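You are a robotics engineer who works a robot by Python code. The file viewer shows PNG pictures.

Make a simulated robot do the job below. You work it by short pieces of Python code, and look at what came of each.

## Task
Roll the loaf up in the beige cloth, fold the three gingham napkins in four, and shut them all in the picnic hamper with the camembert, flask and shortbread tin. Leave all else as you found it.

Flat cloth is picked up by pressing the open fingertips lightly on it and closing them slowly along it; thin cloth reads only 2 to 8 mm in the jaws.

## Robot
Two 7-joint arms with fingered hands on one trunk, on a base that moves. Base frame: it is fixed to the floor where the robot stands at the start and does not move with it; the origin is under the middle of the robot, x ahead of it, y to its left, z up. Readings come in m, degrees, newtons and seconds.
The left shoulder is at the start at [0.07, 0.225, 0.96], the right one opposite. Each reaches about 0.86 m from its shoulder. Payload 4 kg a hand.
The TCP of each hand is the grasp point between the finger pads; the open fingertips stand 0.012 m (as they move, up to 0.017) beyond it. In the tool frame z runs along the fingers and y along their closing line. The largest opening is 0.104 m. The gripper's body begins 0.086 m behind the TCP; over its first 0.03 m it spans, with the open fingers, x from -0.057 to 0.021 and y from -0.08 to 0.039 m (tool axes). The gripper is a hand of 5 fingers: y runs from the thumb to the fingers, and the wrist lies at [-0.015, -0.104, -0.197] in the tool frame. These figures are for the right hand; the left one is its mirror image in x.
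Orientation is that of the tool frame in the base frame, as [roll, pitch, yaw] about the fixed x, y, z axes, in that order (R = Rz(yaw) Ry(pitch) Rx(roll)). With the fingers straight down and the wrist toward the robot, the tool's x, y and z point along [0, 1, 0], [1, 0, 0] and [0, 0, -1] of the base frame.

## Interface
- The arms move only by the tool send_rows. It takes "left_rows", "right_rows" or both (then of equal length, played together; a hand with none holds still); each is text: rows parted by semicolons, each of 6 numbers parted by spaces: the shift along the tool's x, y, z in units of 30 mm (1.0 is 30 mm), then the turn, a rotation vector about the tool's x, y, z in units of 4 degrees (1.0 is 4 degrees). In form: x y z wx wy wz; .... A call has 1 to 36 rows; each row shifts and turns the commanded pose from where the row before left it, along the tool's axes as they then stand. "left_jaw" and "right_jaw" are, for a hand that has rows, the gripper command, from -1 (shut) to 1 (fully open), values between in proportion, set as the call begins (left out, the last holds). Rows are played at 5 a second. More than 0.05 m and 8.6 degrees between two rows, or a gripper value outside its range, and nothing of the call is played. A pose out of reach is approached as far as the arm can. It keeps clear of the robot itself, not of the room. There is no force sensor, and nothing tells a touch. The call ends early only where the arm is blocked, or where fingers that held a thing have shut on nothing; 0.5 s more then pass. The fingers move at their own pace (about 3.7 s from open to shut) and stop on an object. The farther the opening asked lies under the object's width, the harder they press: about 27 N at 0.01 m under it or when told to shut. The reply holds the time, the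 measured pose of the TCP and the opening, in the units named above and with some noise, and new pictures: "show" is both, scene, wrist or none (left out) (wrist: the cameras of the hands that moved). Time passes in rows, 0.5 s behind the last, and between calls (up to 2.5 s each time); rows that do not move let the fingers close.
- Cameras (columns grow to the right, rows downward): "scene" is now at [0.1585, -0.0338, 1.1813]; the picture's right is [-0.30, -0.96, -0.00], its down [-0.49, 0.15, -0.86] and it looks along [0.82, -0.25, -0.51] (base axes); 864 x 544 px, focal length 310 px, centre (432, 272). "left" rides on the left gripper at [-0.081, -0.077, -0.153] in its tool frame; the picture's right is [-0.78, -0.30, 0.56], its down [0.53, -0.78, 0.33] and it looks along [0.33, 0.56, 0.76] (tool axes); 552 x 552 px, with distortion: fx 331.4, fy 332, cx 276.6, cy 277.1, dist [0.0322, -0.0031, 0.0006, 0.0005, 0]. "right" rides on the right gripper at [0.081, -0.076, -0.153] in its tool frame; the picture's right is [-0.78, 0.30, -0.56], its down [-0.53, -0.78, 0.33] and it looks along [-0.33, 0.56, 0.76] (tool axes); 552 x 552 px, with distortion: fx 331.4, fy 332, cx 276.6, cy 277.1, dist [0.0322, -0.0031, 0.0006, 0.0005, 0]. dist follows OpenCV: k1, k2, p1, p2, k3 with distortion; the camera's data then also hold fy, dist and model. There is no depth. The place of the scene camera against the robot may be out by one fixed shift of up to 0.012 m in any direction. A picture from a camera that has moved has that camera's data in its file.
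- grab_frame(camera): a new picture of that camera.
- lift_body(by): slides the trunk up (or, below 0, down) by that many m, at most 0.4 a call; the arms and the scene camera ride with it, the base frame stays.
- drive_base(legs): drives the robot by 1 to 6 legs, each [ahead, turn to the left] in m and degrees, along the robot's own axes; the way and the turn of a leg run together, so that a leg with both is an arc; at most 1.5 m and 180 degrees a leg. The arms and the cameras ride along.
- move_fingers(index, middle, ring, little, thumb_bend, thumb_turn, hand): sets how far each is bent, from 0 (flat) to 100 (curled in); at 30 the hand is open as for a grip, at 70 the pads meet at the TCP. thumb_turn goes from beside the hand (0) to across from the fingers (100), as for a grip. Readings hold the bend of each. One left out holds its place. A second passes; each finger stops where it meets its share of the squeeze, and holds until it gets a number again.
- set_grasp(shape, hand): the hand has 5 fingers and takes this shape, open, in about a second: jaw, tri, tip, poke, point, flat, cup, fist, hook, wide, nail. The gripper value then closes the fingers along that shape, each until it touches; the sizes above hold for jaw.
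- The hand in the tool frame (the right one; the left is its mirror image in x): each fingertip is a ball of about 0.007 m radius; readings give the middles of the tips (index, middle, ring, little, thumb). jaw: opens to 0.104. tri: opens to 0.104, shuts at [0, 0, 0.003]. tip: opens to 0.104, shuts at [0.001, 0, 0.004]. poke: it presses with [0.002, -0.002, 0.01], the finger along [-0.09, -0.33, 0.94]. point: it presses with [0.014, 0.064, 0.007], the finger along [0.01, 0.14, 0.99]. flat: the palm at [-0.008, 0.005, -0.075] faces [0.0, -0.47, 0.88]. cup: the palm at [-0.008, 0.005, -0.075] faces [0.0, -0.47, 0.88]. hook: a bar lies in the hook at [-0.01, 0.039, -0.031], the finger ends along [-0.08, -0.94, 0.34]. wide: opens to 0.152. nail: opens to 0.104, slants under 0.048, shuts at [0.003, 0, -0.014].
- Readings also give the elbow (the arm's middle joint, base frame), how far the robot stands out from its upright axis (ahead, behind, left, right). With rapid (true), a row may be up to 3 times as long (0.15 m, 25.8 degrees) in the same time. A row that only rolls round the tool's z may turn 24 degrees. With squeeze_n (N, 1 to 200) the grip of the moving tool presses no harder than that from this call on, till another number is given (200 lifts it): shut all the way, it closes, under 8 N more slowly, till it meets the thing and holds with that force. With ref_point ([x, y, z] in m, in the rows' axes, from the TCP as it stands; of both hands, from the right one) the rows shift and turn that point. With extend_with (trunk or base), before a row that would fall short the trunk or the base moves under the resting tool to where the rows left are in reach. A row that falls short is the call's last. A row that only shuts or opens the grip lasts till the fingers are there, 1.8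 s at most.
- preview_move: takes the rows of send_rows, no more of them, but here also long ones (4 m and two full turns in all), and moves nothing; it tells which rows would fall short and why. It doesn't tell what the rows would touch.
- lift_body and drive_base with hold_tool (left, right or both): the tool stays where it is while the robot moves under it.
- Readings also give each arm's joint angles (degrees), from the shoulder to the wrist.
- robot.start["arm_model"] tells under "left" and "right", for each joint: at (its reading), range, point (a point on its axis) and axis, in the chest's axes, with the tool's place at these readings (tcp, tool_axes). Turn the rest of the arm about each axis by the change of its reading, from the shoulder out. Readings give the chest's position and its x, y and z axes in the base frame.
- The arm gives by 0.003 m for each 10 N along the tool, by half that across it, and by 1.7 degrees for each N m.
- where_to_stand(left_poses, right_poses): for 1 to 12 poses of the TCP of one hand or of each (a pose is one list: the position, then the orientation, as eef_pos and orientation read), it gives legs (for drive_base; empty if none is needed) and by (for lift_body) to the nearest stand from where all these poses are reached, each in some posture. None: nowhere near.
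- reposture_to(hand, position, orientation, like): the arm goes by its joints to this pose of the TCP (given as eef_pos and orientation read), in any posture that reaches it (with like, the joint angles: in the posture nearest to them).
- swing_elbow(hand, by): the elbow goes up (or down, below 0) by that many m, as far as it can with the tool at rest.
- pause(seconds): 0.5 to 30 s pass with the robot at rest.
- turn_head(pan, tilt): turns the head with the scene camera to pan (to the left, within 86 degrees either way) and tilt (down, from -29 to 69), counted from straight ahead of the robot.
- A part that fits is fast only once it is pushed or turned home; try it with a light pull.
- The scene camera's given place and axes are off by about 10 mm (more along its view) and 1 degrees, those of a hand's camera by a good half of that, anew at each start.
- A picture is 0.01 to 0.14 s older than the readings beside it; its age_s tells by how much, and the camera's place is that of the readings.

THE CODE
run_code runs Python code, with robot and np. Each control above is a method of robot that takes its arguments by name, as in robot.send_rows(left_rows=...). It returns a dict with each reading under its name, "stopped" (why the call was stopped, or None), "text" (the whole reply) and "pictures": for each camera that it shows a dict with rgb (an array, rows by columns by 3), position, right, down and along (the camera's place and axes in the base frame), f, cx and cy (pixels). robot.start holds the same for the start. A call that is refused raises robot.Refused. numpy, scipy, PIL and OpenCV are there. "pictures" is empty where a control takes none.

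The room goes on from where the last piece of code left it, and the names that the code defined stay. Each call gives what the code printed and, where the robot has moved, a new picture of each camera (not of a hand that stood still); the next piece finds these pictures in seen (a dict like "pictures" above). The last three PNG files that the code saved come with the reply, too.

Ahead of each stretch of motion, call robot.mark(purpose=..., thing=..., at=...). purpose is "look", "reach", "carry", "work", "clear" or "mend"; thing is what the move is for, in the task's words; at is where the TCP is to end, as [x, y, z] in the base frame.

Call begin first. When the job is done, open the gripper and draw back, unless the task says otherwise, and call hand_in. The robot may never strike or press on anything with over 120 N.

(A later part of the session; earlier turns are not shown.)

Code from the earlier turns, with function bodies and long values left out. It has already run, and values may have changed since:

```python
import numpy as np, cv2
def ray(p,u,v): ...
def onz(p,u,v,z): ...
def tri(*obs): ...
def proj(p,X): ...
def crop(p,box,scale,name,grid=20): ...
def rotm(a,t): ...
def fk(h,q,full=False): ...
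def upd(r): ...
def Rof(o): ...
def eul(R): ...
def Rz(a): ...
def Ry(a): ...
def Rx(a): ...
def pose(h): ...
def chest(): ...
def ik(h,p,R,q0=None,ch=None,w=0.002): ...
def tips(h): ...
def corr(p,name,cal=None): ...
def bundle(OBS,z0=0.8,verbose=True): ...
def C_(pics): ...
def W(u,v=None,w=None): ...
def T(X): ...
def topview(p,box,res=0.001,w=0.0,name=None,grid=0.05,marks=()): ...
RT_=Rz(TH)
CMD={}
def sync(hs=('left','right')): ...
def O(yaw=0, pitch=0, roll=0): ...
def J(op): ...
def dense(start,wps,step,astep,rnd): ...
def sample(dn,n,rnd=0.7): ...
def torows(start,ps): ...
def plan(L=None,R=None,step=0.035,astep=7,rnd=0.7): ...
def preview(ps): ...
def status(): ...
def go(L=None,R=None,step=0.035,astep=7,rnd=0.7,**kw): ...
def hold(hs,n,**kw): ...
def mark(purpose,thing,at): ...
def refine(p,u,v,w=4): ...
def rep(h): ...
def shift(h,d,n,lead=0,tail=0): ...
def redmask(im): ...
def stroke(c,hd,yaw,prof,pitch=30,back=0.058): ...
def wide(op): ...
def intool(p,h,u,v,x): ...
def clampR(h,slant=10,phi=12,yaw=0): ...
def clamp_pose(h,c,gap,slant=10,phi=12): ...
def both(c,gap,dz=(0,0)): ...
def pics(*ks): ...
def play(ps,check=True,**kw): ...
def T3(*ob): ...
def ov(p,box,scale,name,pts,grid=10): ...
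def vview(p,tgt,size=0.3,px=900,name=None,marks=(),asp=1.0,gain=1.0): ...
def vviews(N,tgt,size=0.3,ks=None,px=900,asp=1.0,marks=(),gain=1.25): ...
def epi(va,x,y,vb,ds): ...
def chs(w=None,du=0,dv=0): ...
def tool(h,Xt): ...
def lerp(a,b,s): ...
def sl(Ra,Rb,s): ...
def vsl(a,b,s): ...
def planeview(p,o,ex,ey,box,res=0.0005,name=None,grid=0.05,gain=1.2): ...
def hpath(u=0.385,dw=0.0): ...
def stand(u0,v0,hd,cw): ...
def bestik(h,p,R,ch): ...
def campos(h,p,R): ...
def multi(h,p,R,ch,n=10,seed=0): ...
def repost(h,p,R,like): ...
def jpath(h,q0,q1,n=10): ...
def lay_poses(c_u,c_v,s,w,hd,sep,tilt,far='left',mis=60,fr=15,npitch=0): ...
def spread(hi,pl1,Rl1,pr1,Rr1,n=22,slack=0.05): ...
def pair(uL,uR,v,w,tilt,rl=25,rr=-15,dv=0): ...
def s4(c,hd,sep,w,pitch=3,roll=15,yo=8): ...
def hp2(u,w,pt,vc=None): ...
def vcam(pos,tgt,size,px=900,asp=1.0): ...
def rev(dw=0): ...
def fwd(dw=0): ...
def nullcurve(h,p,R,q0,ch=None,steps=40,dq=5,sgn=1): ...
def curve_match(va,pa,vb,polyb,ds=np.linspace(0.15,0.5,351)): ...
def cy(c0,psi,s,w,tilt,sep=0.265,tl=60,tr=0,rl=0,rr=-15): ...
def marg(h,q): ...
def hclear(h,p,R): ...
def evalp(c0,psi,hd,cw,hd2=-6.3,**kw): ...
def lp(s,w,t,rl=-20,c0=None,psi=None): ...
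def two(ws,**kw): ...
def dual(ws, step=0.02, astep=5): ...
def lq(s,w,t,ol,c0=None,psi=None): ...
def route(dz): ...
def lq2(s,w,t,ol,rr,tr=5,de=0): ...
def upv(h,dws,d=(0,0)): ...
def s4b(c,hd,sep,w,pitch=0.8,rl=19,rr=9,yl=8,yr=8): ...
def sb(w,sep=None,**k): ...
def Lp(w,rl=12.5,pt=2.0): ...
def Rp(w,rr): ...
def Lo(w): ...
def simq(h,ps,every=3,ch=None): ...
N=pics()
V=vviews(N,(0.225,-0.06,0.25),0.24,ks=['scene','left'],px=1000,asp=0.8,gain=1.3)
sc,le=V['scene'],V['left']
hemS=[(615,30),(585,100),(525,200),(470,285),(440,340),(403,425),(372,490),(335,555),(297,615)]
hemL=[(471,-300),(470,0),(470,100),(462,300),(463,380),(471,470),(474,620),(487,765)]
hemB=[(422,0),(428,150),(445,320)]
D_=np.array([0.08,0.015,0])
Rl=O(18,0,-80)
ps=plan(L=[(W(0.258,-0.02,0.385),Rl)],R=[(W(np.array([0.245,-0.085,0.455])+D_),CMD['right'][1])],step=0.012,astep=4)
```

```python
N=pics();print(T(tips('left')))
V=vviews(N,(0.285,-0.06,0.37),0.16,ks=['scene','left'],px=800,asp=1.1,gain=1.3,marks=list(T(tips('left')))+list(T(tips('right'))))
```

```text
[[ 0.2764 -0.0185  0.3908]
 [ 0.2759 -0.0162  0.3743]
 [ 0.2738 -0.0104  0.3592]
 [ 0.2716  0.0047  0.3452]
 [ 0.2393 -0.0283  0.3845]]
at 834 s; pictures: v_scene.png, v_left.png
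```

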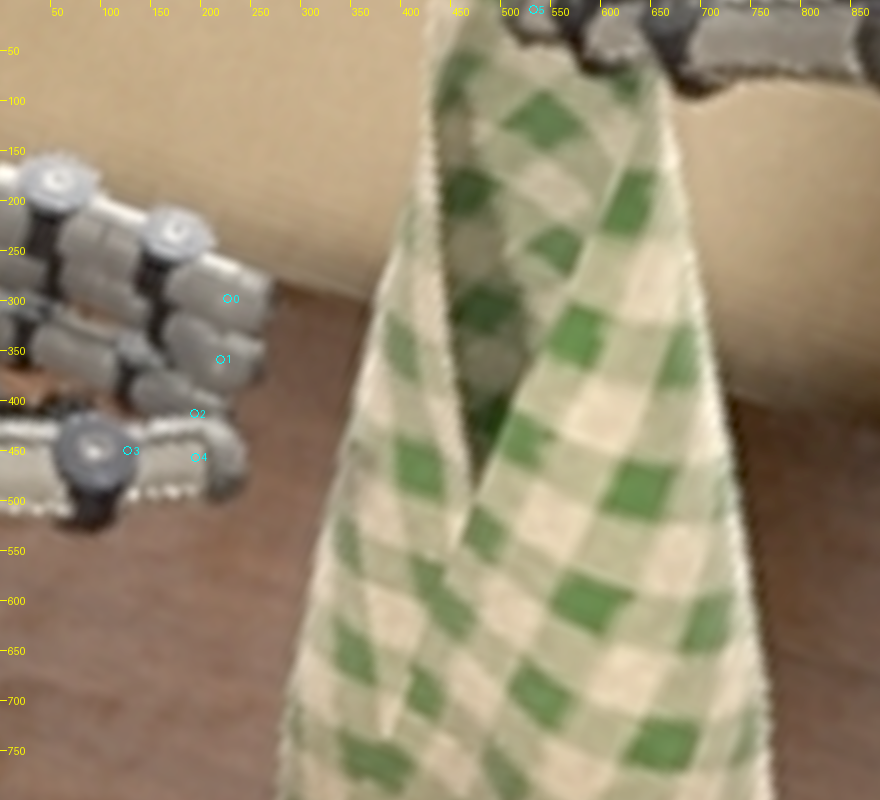

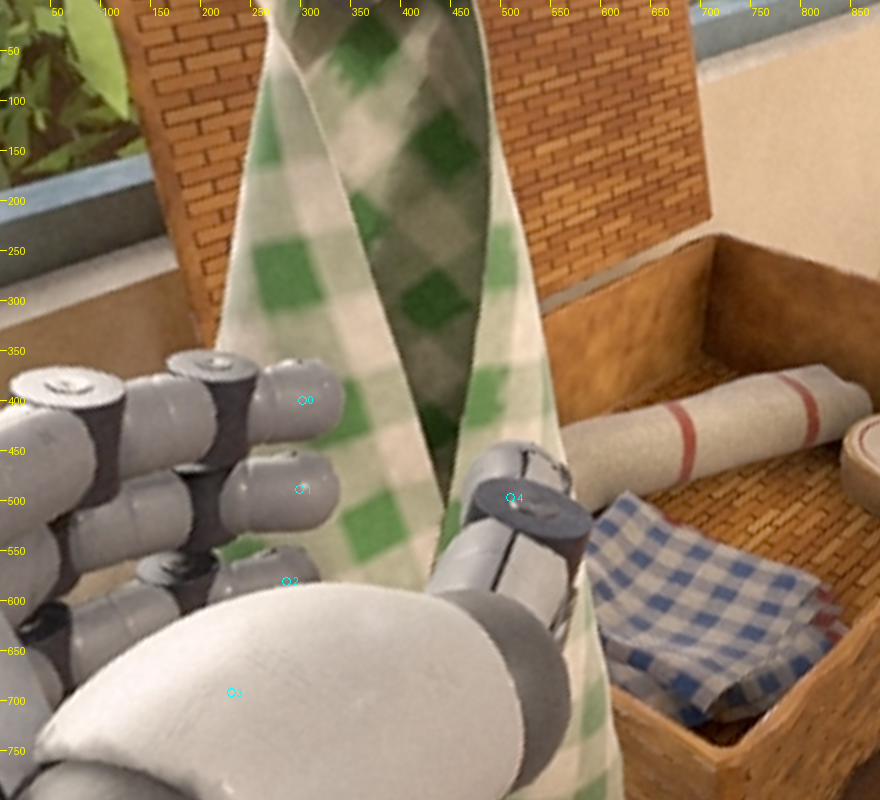

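```python
sc,le=V['scene'],V['left']
sh_=np.array([-10,7])
hA=[(478,0),(491,170),(484,290),(465,400),(445,510),(430,590)]
hB=[(275,30),(310,100),(360,240),(405,380),(445,510)]
for o in curve_match(sc,np.array([(610,190),(550,310),(505,420),(472,500)])+sh_,le,hA,np.linspace(0.45,0.7,401)): print('hemA',o)
for o in curve_match(sc,np.array([(438,200),(452,350),(472,500)])+sh_,le,hB,np.linspace(0.45,0.7,401)): print('hemB',o)
print('vertex',T3((sc,462,507),(le,445,510)),'sqB',T3((sc,410,475),(le,372,525)),T3((sc,392,355),(le,325,410)))
```

```text
hemA ([0.298, -0.087, 0.42], 1.7, [487.0, 111.0])
hemA ([0.29, -0.079, 0.394], 0.6, [486.0, 256.0])
hemA ([0.288, -0.071, 0.363], 1.1, [464.0, 404.0])
hemA ([0.288, -0.064, 0.338], 1.0, [444.0, 515.0])
hemB ([0.3, -0.052, 0.406], 0.6, [354.0, 222.0])
hemB ([0.293, -0.057, 0.374], 1.2, [402.0, 374.0])
hemB ([0.287, -0.064, 0.339], 3.4, [447.0, 512.0])
vertex (array([ 0.2872, -0.0641,  0.3394]), [0.0004, 0.0004]) sqB (array([ 0.2944, -0.0499,  0.3383]), [0.0013, 0.0013]) (array([ 0.3   , -0.0438,  0.3666]), [0.0019, 0.0019])
at 834 s; pictures: none, as the robot has not moved
```

```python
ps=plan(L=[(W(0.270,-0.053,0.395),Rl,0.014),(W(0.288,-0.067,0.396),Rl,0.009),(W(0.290,-0.091,0.395),Rl,0.009)],rnd=0.4)
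print(len(ps['left']))
play(ps,quiet=True)
N=pics()
V=vviews(N,(0.285,-0.07,0.36),0.18,ks=['scene','left'],px=800,asp=1.1,gain=1.3)
```

```text
9
at 837 s; pictures: scene, left, v_scene.png, v_left.png
```

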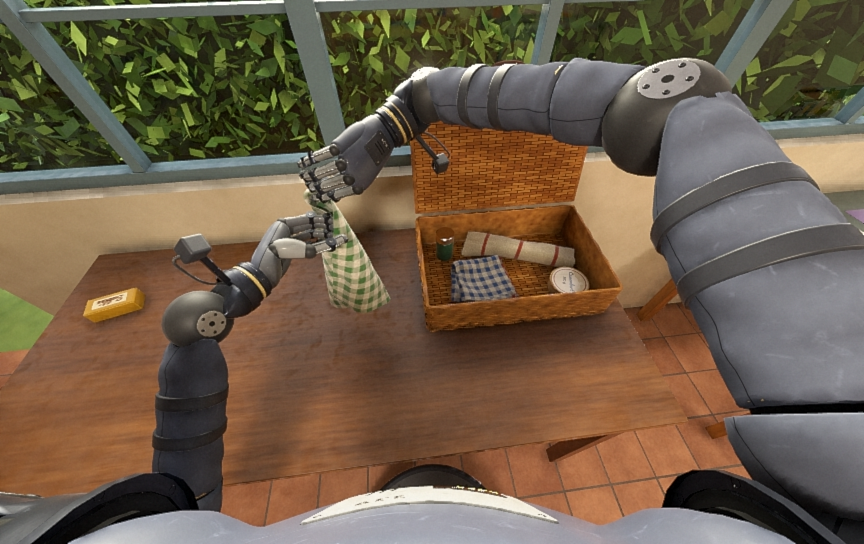

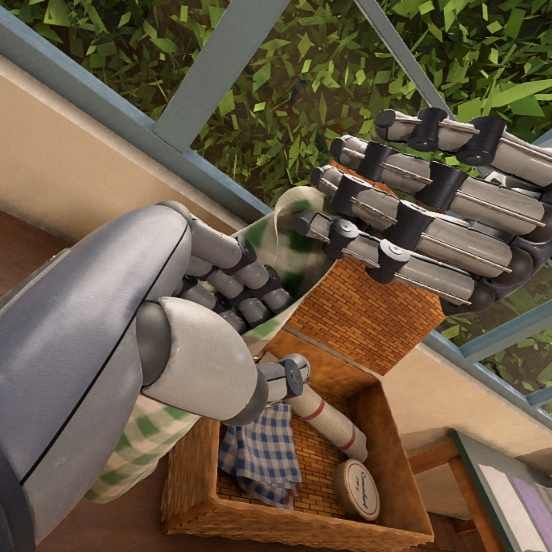

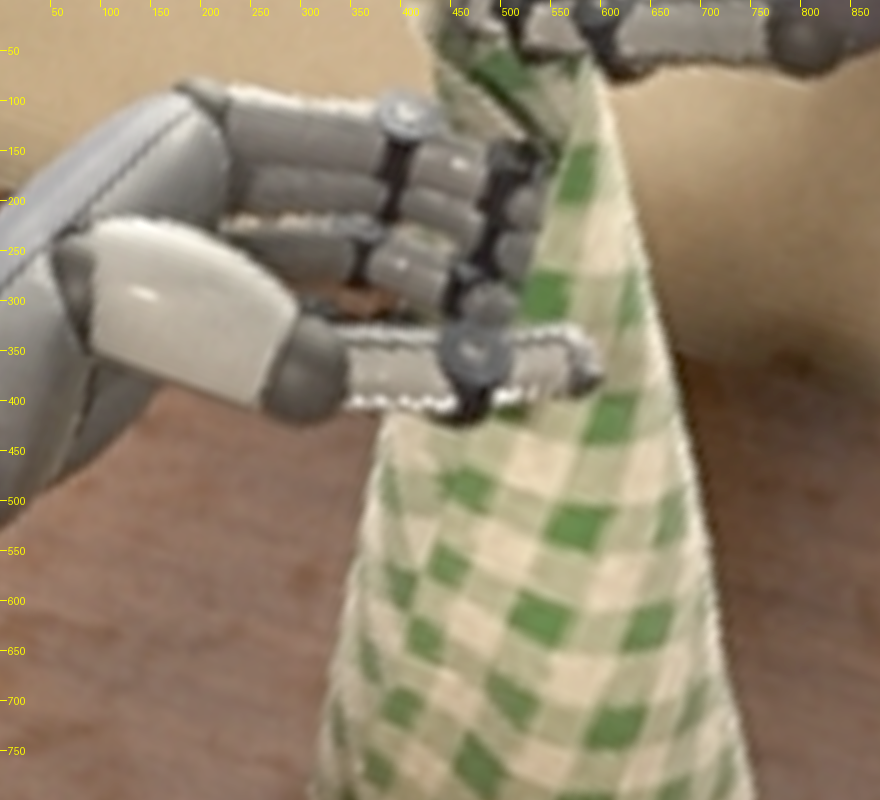

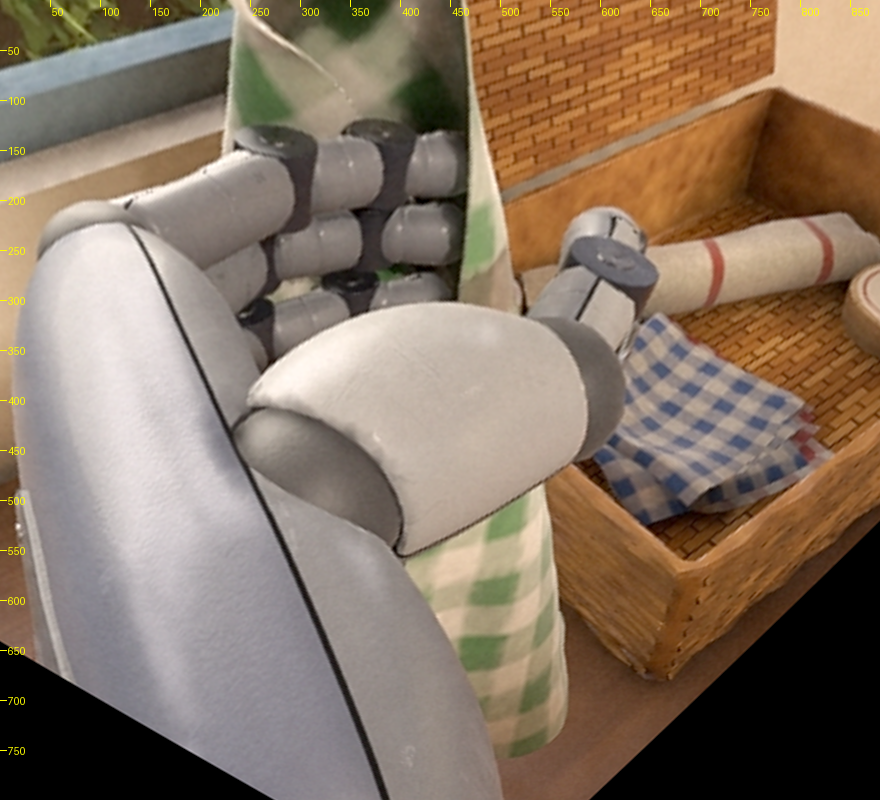

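```python
ps=plan(L=[(W(0.286,-0.101,0.39),Rl,0.007),(W(0.280,-0.098,0.35),O(16,0,-80),0.012),(W(0.274,-0.088,0.305),O(14,0,-80),0.012),(W(0.268,-0.076,0.26),O(12,0,-80),0.012)],rnd=0.4)
print(len(ps['left']))
play(ps,quiet=True)
N=pics()
V=vviews(N,(0.275,-0.07,0.25),0.2,ks=['scene','left'],px=800,asp=1.1,gain=1.3)
```

```text
14
at 842 s; pictures: scene, left, v_scene.png, v_left.png
```

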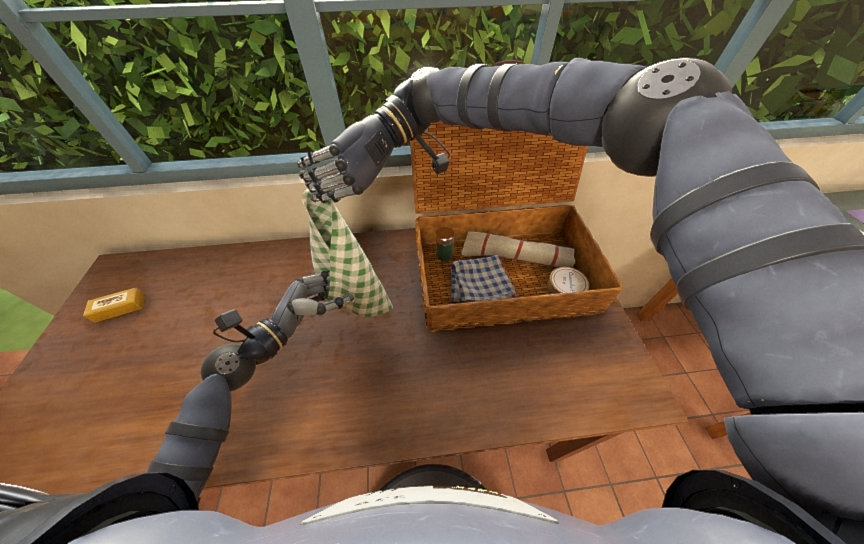

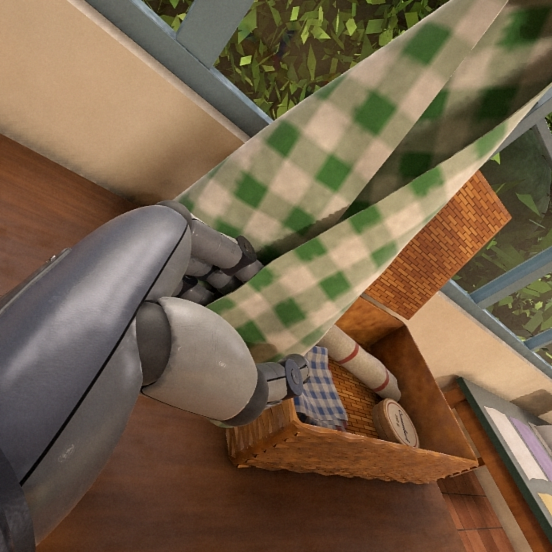

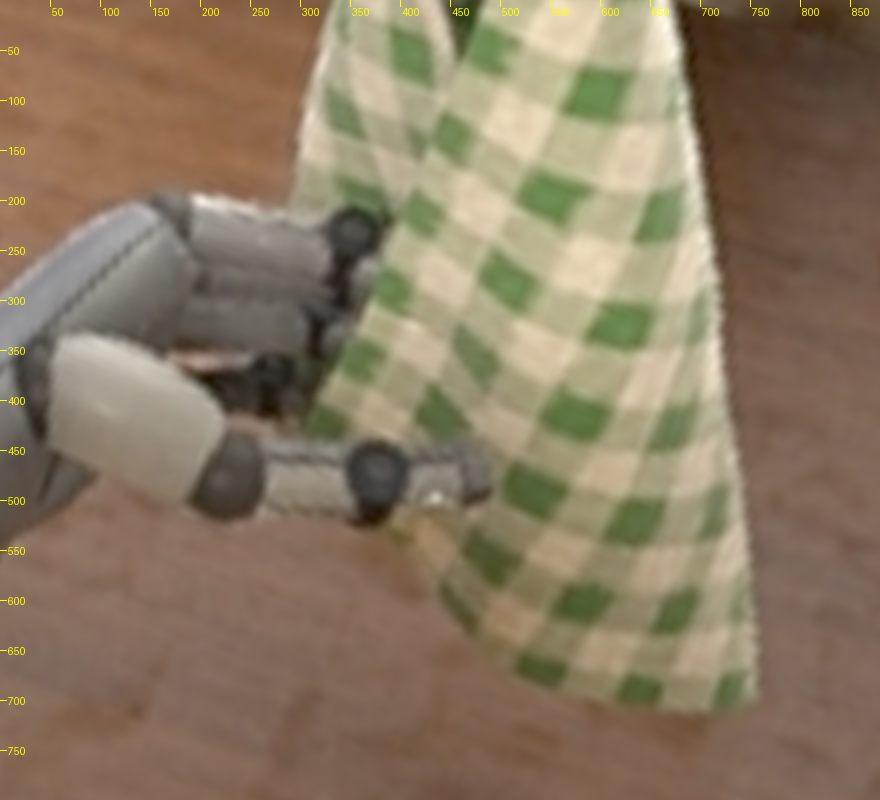

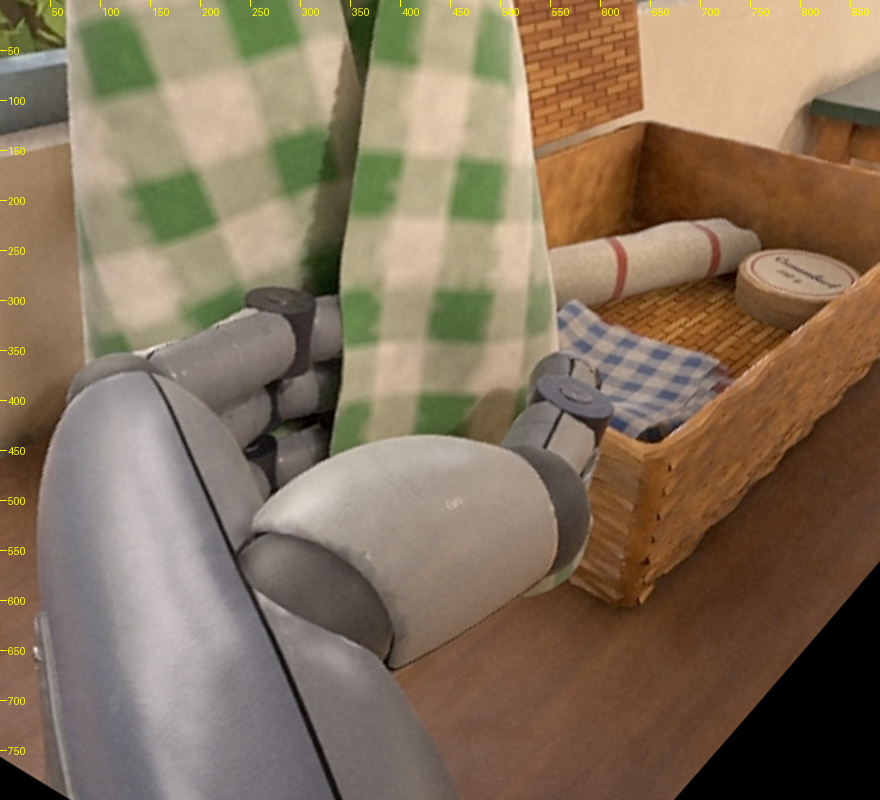

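```python
sc,le=V['scene'],V['left']
print(T(tips('left')))
Q=vview(N['scene'],(0.275,-0.07,0.25),0.2,800,'z.png',list(T(tips('left'))),1.1,1.3)
for a,b in [((452,135),(398,35)),((425,212),(378,185)),((392,290),(360,315)),((360,358),(352,422)),((510,282),(478,187)),((475,355),(460,317)),((438,412),(450,420))]:
    print(a,T3((sc,a[0]-8,a[1]+5),(le,)+b))
print(epi(sc,317,427,le,[0.62,0.64,0.66,0.68,0.70]))
```

```text
[[ 0.2869 -0.0776  0.2657]
 [ 0.2867 -0.0753  0.2492]
 [ 0.2852 -0.0694  0.2341]
 [ 0.2846 -0.0542  0.22  ]
 [ 0.249  -0.0835  0.2594]]
(452, 135) (array([ 0.2843, -0.0676,  0.3329]), [0.0003, 0.0003])
(425, 212) (array([ 0.284 , -0.0609,  0.3052]), [0.0, 0.0])
(392, 290) (array([ 0.2818, -0.0529,  0.2776]), [0.0011, 0.0011])
(360, 358) (array([ 0.2777, -0.0455,  0.2535]), [0.0016, 0.0016])
(510, 282) (array([ 0.2766, -0.0848,  0.2995]), [0.0012, 0.0012])
(475, 355) (array([ 0.2747, -0.0772,  0.2704]), [0.0007, 0.0007])
(438, 412) (array([ 0.2707, -0.0688,  0.2471]), [0.0004, 0.0004])
[([0.246, -0.049, 0.265], [470.0, 443.0]), ([0.257, -0.044, 0.249], [415.0, 487.0]), ([0.268, -0.039, 0.233], [368.0, 525.0]), ([0.279, -0.034, 0.218], [327.0, 558.0]), ([0.29, -0.029, 0.202], [291.0, 586.0])]
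at 842 s; pictures: z.png
```

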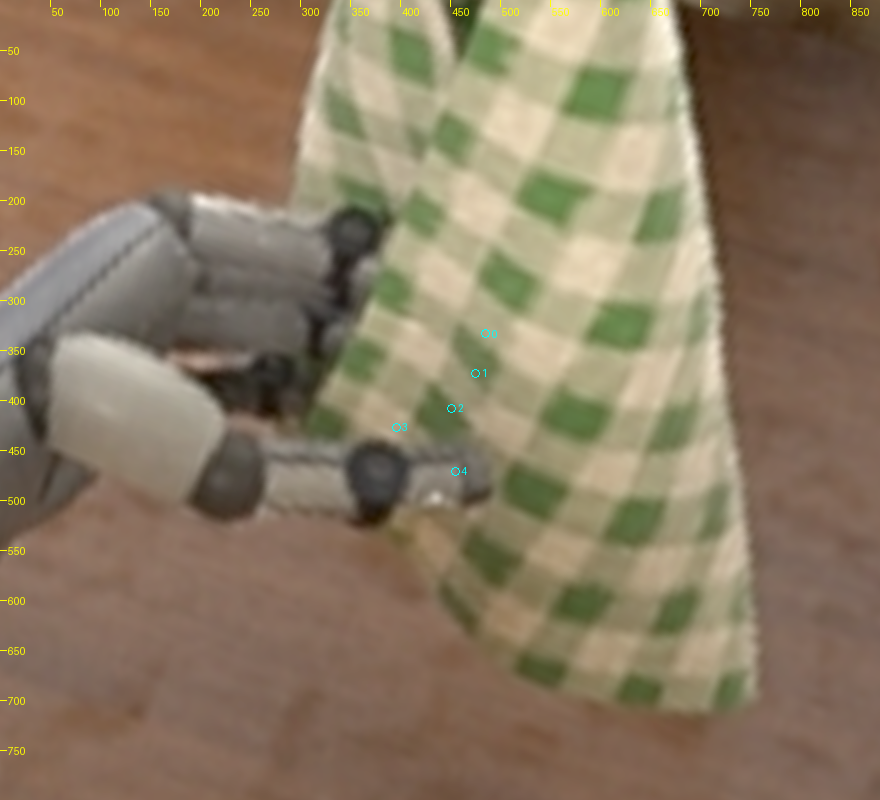

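```python
ps=plan(L=[(W(0.269,-0.049,0.234),O(12,0,-80),0.008)],rnd=0.4)
play(ps,quiet=True)
N=pics()
V=vviews(N,(0.272,-0.045,0.235),0.12,ks=['scene','left'],px=800,asp=1.1,gain=1.3,marks=list(T(tips('left'))))
```

```text
at 844 s; pictures: scene, left, v_scene.png, v_left.png
```

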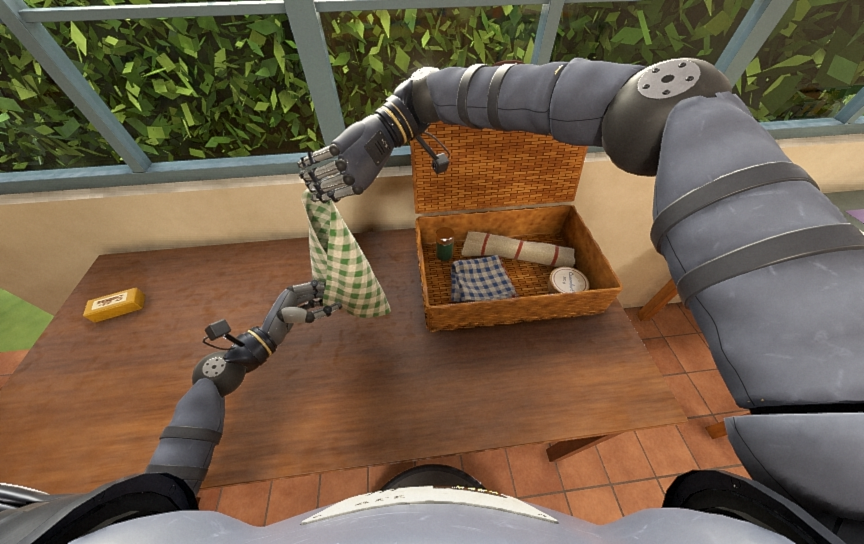

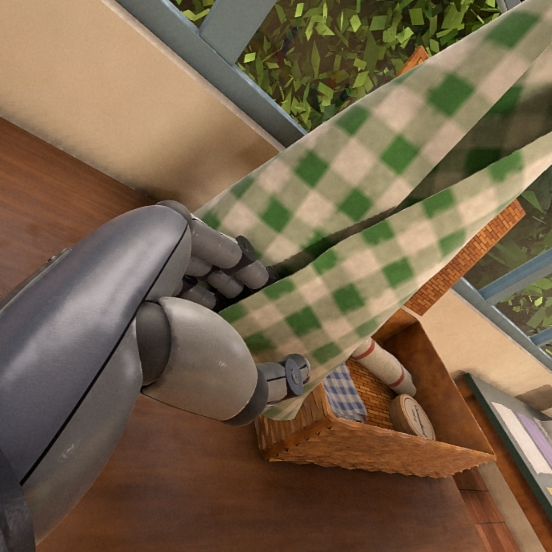

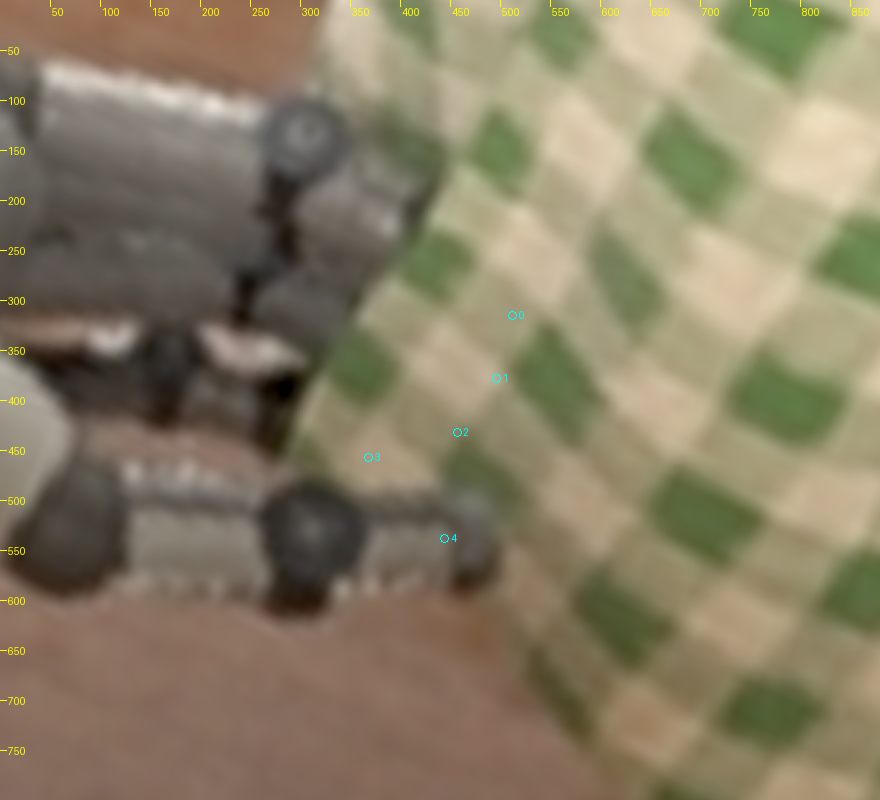

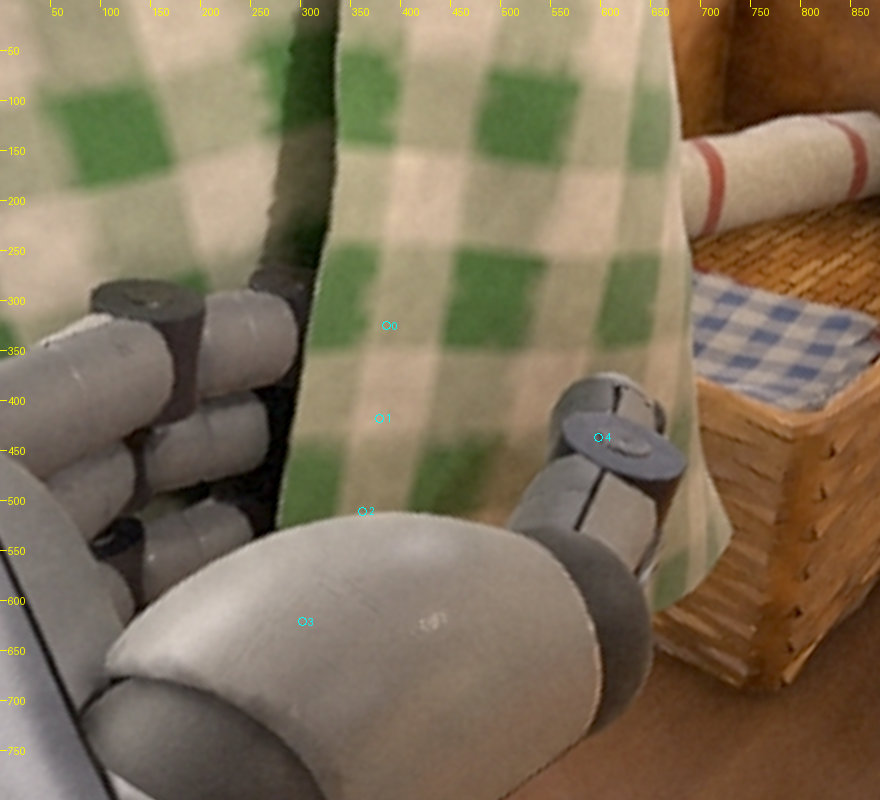

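```python
sc,le=V['scene'],V['left']
for a,b in [((500,150),(367,100)),((437,262),(345,298)),((362,365),(312,480)),((628,280),(528,118)),((553,385),(495,300)),((478,480),(455,475))]:
    print(a,T3((sc,a[0]-12,a[1]+8),(le,)+b))
print(epi(sc,288,470,le,[0.64,0.66,0.68,0.70,0.72]))
```

```text
(500, 150) (array([ 0.2861, -0.0463,  0.2771]), [0.0007, 0.0007])
(437, 262) (array([ 0.2832, -0.0376,  0.2507]), [0.0007, 0.0007])
(362, 365) (array([ 0.2798, -0.0266,  0.2251]), [0.0013, 0.0013])
(628, 280) (array([ 0.2767, -0.0704,  0.2702]), [0.0008, 0.0008])
(553, 385) (array([ 0.2739, -0.0606,  0.2442]), [0.001, 0.001])
(478, 480) (array([ 0.2719, -0.0496,  0.2173]), [0.0011, 0.0011])
[([0.245, -0.033, 0.244], [534.0, 458.0]), ([0.255, -0.027, 0.228], [443.0, 539.0]), ([0.266, -0.022, 0.212], [363.0, 609.0]), ([0.277, -0.016, 0.196], [293.0, 671.0]), ([0.287, -0.011, 0.18], [232.0, 725.0])]
at 844 s; pictures: none, as the robot has not moved
```

```python
ps=plan(L=[(W(0.268,-0.027,0.206),O(12,0,-80),0.008)],rnd=0.4)
play(ps,quiet=True)
N=pics()
V=vviews(N,(0.272,-0.025,0.207),0.12,ks=['scene','left'],px=800,asp=1.1,gain=1.3,marks=list(T(tips('left'))))
```

```text
at 846 s; pictures: scene, left, v_scene.png, v_left.png
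```

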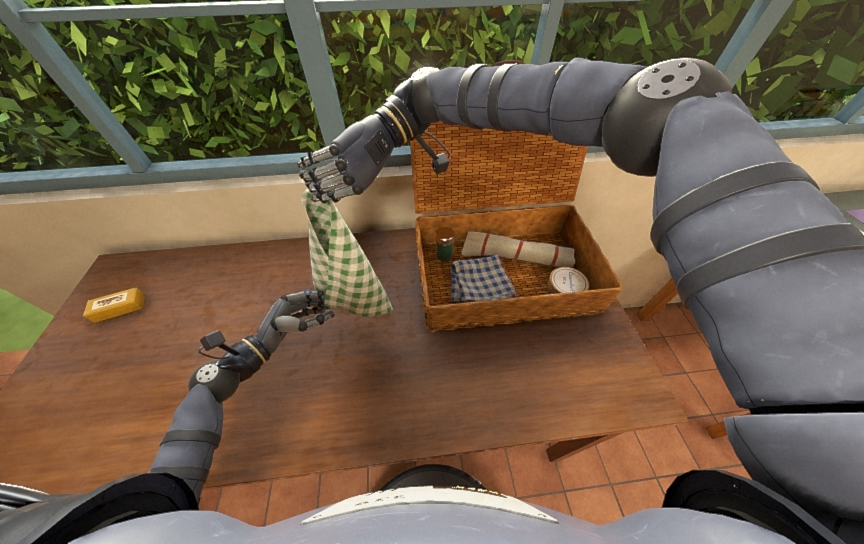

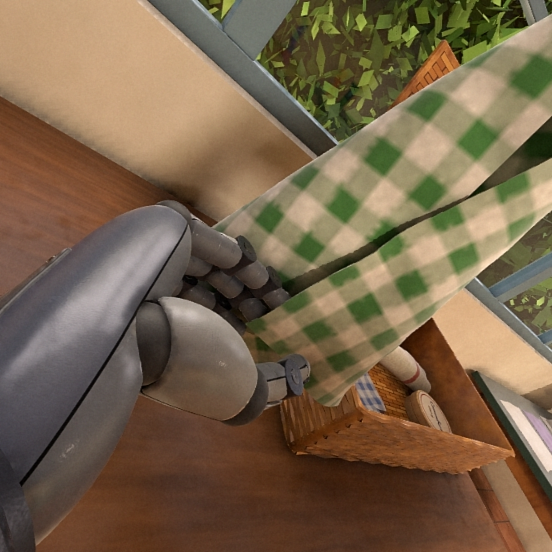

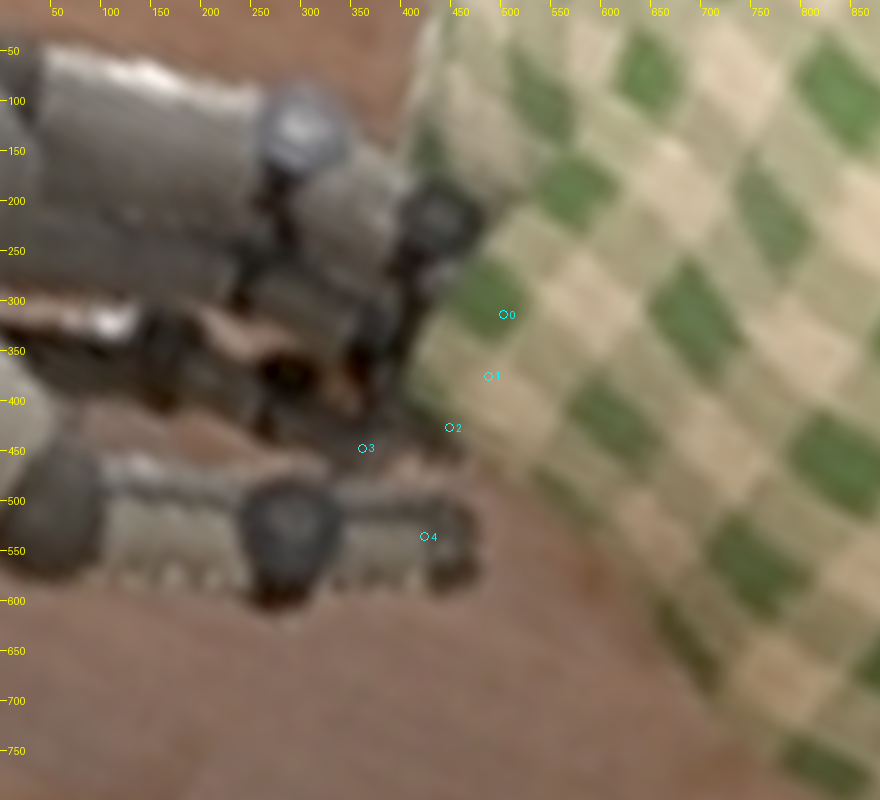

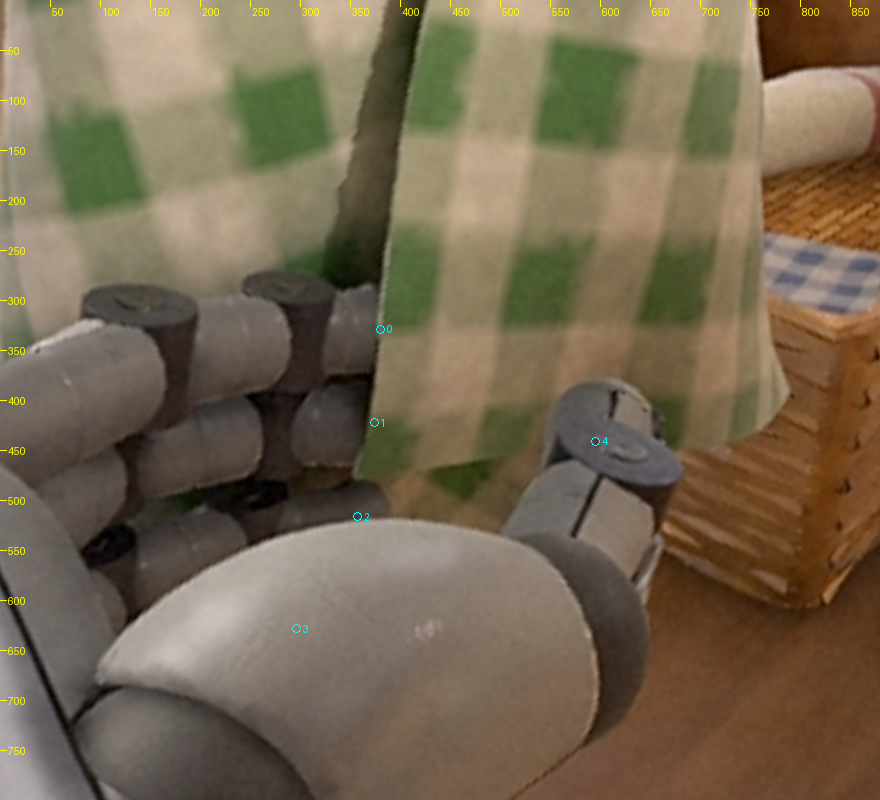

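```python
sc,le=V['scene'],V['left']
c_=T3((sc,400-12,402+8),(le,355,477));print(c_,tool('left',c_[0]))
for a,b in [((487,297),(412,278)),((575,190),(442,75)),((613,425),(545,285))]:
    x=T3((sc,a[0]-12,a[1]+8),(le,)+b);print(a,x,tool('left',x[0]))
```

```text
(array([ 0.2774, -0.0138,  0.1944]), [0.0019, 0.0019]) [ 0.0139  0.0118 -0.0094]
(487, 297) (array([ 0.2792, -0.0272,  0.2238]), [0.0004, 0.0004]) [-0.0173  0.0109 -0.0011]
(575, 190) (array([ 0.2837, -0.0388,  0.2503]), [0.0005, 0.0005]) [-0.0455  0.013   0.0066]
(613, 425) (array([ 0.2725, -0.0513,  0.2153]), [0.0008, 0.0008]) [-0.0127 -0.0006  0.0222]
at 846 s; pictures: none, as the robot has not moved
```

```python
p,R=CMD['left'];p1=p+R[:,2]*0.0065-R[:,0]*0.002
play({'left':[(lerp(p,p1,s),R) for s in (0.5,1,1)]},quiet=True)
play({'left':[(p1+R[:,1]*0.004*s,R) for s in (0.3,0.6,1,1,1,1,1)]},jl=0,sq=14)
N=pics()
V=vviews(N,(0.272,-0.03,0.207),0.12,ks=['scene','left'],px=800,asp=1.1,gain=1.3)
```

```text
left T [ 0.2735 -0.0332  0.2071] err [ 0.0002 -0.0005  0.0003] ang 0.4 open 0.0 q [-17.4, 20.0, 8.3, 102.4, 102.7, -37.9, -0.9]
right T [ 0.3242 -0.0708  0.457 ] err [-0.0008 -0.0008  0.002 ] ang 0.1 open 0.0 q [101.9, 0.4, -117.3, 54.0, 9.3, 75.0, 5.9]
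t 848.4 chest [-0.2121 -0.1924  0.5604] stopped None
at 849 s; pictures: scene, left, v_scene.png, v_left.png
```

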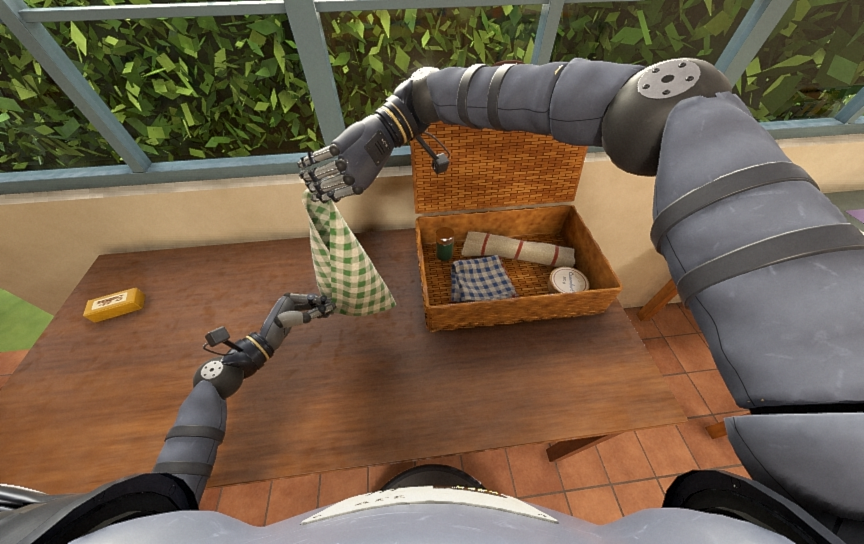

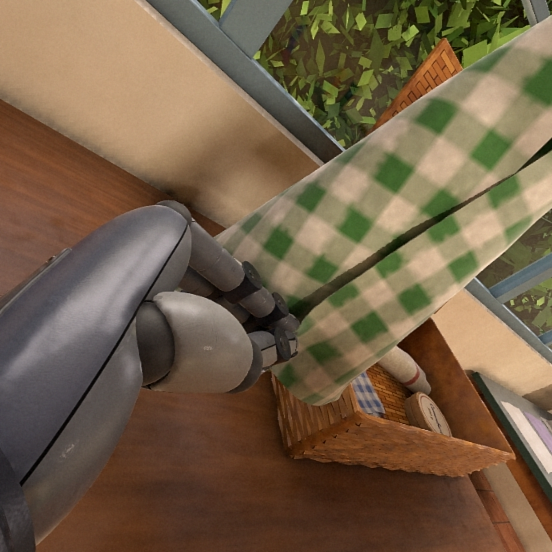

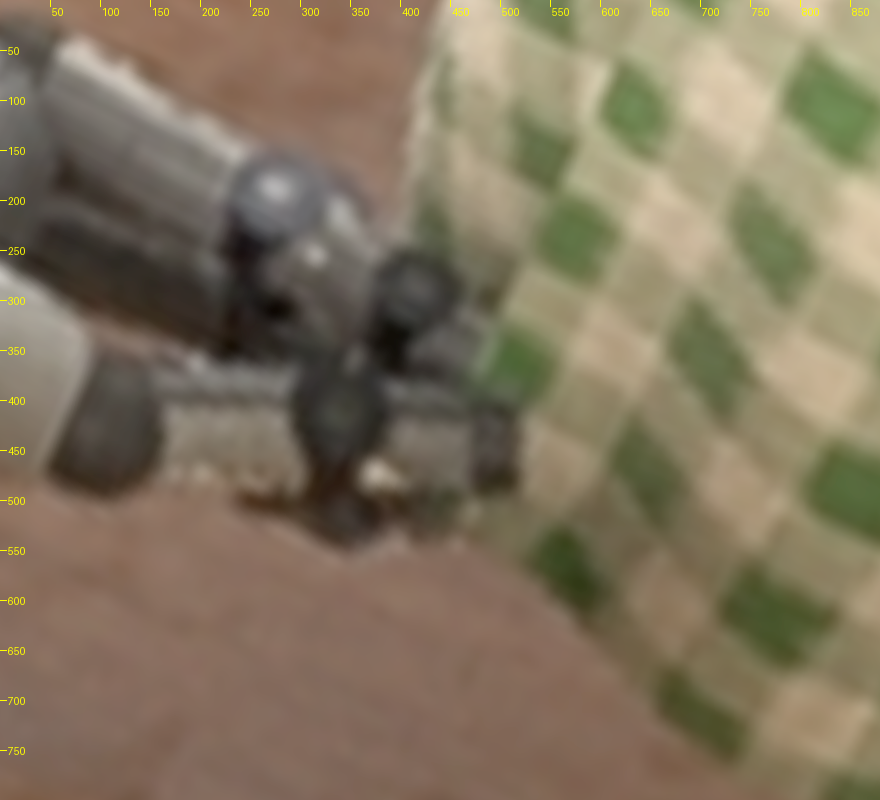

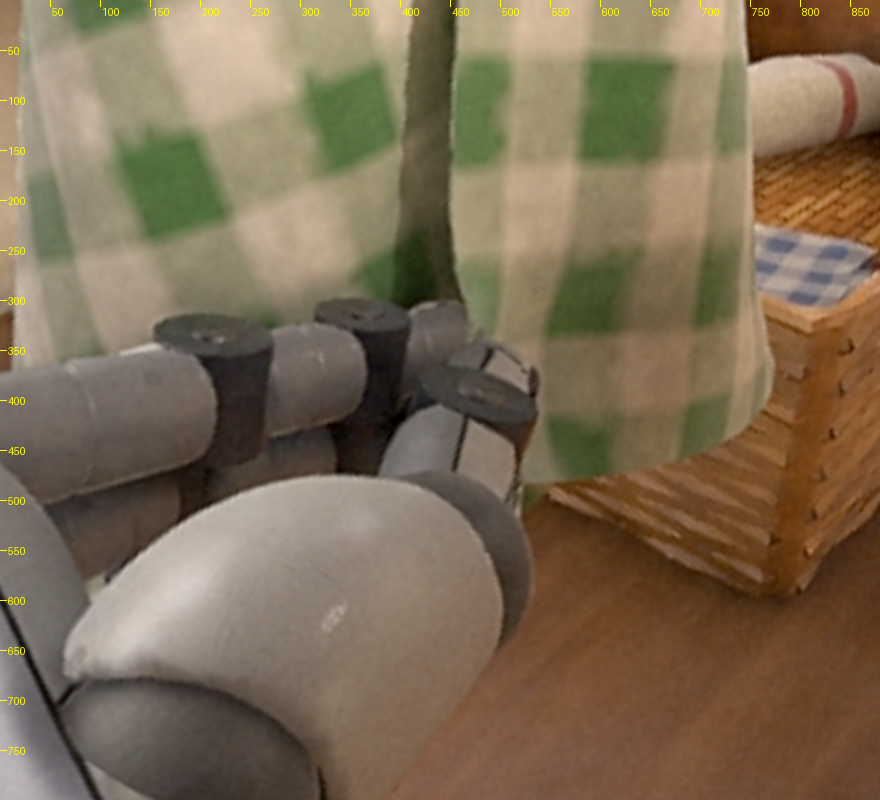

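```python
C0=(0.23,-0.035);PSI=59;SEP=0.254
c,C=chest();Rb=Rz(19.7);cb=np.array([c[0],c[1],0])
sav=dict(CMD)
for h in CMD: CMD[h]=(cb+Rb@(sav[h][0]-cb),Rb@sav[h][1])
try:
    a,b=lq2(0.06,0.405,0,(10,15,-55),-43)
    ps=spread('right',a[0],a[1],b[0],b[1],n=24,slack=0.03)
    print([round(float(np.linalg.norm(x[0]-y[0])),3) for x,y in zip(ps['left'],ps['right'])])
    ch=stand(-0.212,-0.1925,13.4,0.56)
    qL=simq('left',ps['left'],3,ch);qR=simq('right',ps['right'],3,ch)
    for x,y in list(zip(ps['left'],ps['right']))[::3]: print(T(x[0]).round(3),T(y[0]).round(3))
finally:
    CMD.update(sav)
```

```text
[0.256, 0.255, 0.254, 0.253, 0.252, 0.251, 0.25, 0.25, 0.249, 0.248, 0.248, 0.247, 0.247, 0.248, 0.248, 0.249, 0.249, 0.25, 0.251, 0.252, 0.252, 0.253, 0.254, 0.254]
left 0 [-17.9  20.6   8.5 103.1 102.3 -37.9  -0.5] 0.0 [-0.3   0.14  0.26]
left 3 [-19.9  22.1   9.8 105.7 102.4 -39.1  -1.2] 0.0 [-0.31  0.15  0.27]
left 6 [-22.4  24.7  11.5 109.8 101.9 -40.2  -1. ] 0.0 [-0.32  0.16  0.28]
left 9 [-24.8  28.3  13.6 115.4 100.2 -41.    1.3] 0.0 [-0.33  0.18  0.29]
left 12 [-26.2  32.8  15.7 121.6  97.3 -41.5   6. ] 0.0 [-0.34  0.2   0.3 ]
left 15 [-25.4  37.8  17.4 127.5  93.3 -42.2  13.2] 0.0 [-0.33  0.22  0.32]
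left 18 [-21.7  43.   17.7 132.   88.8 -43.5  21.7] 0.0 [-0.32  0.25  0.33]
left 21 [-16.   47.4  16.  134.6  85.2 -45.2  29.2] 0.0 [-0.29  0.27  0.34]
left 23 [-12.5  49.3  14.5 135.4  83.6 -46.1  32.6] 0.0 [-0.28  0.28  0.35]
right 0 [ 102.4    2.1 -117.6   57.     9.8   71.5    6.6] 0.0 [ 0.22 -0.31  0.62]
right 3 [ 105.1    9.2 -118.6   70.2   12.4   56.6    9.3] 0.0 [ 0.23 -0.36  0.64]
right 6 [ 108.2   16.5 -119.9   84.7   16.5   36.6   12.8] 0.0 [ 0.23 -0.4   0.65]
right 9 [ 110.5   22.1 -120.    97.5   21.9   13.4   16.6] 0.0 [ 0.22 -0.43  0.66]
right 12 [ 110.6   24.5 -117.5  106.4   26.6  -11.2   22.1] 0.0 [ 0.22 -0.45  0.66]
right 15 [ 110.9   22.6 -115.7  109.8   31.3  -33.2   30.3] 0.0 [ 0.22 -0.43  0.66]
right 18 [ 111.9   18.2 -115.3  108.5   38.3  -49.2   37.4] 0.0 [ 0.22 -0.41  0.67]
right 21 [ 112.2   14.3 -115.2  104.7   45.1  -59.4   41.6] 0.0 [ 0.22 -0.39  0.68]
right 23 [ 112.2   12.5 -115.2  102.5   48.2  -63.3   43.1] 0.0 [ 0.22 -0.38  0.68]
[0.188 0.122 0.208] [0.255 0.101 0.454]
[0.175 0.123 0.216] [0.265 0.087 0.449]
[0.159 0.124 0.231] [0.28  0.067 0.443]
[0.145 0.122 0.257] [0.298 0.044 0.435]
[0.137 0.117 0.289] [0.317 0.019 0.427]
[0.135 0.109 0.327] [ 0.336 -0.005  0.419]
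[0.14  0.098 0.363] [ 0.352 -0.026  0.413]
[0.147 0.087 0.392] [ 0.364 -0.042  0.407]
at 849 s; pictures: none, as the robot has not moved
```

```python
a,b=lq2(0.06,0.405,0,(10,15,-55),-43)
mark('work','green gingham napkin',a[0])
r=robot.drive_base(legs=[[0,19.7]]);upd(r);sync()
c,C=chest();print('heading',np.degrees(np.arctan2(*(C[:,0]@RT_)[[1,0]])));status()
ps=spread('right',a[0],a[1],b[0],b[1],n=26,slack=0.035)
print(preview(ps)[:300])
play(ps)
N=pics();V=vviews(N,[0.26,0.02,0.27],0.48,asp=1.1,px=900)
```

```text
heading 13.341146671175864
left T [0.1922 0.1195 0.2072] err [0. 0. 0.] ang 0.0 open 0.0 q [-17.3, 20.0, 8.2, 102.4, 102.6, -37.9, -0.8]
right T [0.2521 0.1015 0.4574] err [0. 0. 0.] ang 0.0 open 0.0 q [102.0, 0.5, -117.2, 54.2, 9.3, 74.9, 5.9]
t 850.9 chest [-0.2115 -0.1935  0.5604] stopped None
every row is in reach
left fingertips at the last pose, as now bent (base frame): [[0.721, -1.0, 1.207], [0.719, -0.992, 1.194], [0.717, -0.979, 1.182], [0.716, -0.96, 1.179], [0.713, -0.998, 1.201]]
right fingertips at the last pose, as now bent (base frame): [[0.948, -1.095, 1.195], [0.955, -1.11,
left T [0.152  0.0827 0.4042] err [-0.0001  0.0009 -0.0008] ang 0.2 open 0.0 q [-13.1, 49.6, 14.7, 135.3, 84.0, -45.6, 32.4]
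right T [ 0.3692 -0.0481  0.4051] err [-0.0005  0.0009  0.0001] ang 0.1 open 0.0 q [111.3, 12.8, -114.2, 102.5, 47.6, -64.0, 42.5]
t 856.8 chest [-0.2118 -0.1922  0.5606] stopped None
at 857 s; pictures: scene, right, left, v_scene.png, v_left.png, v_right.png
```

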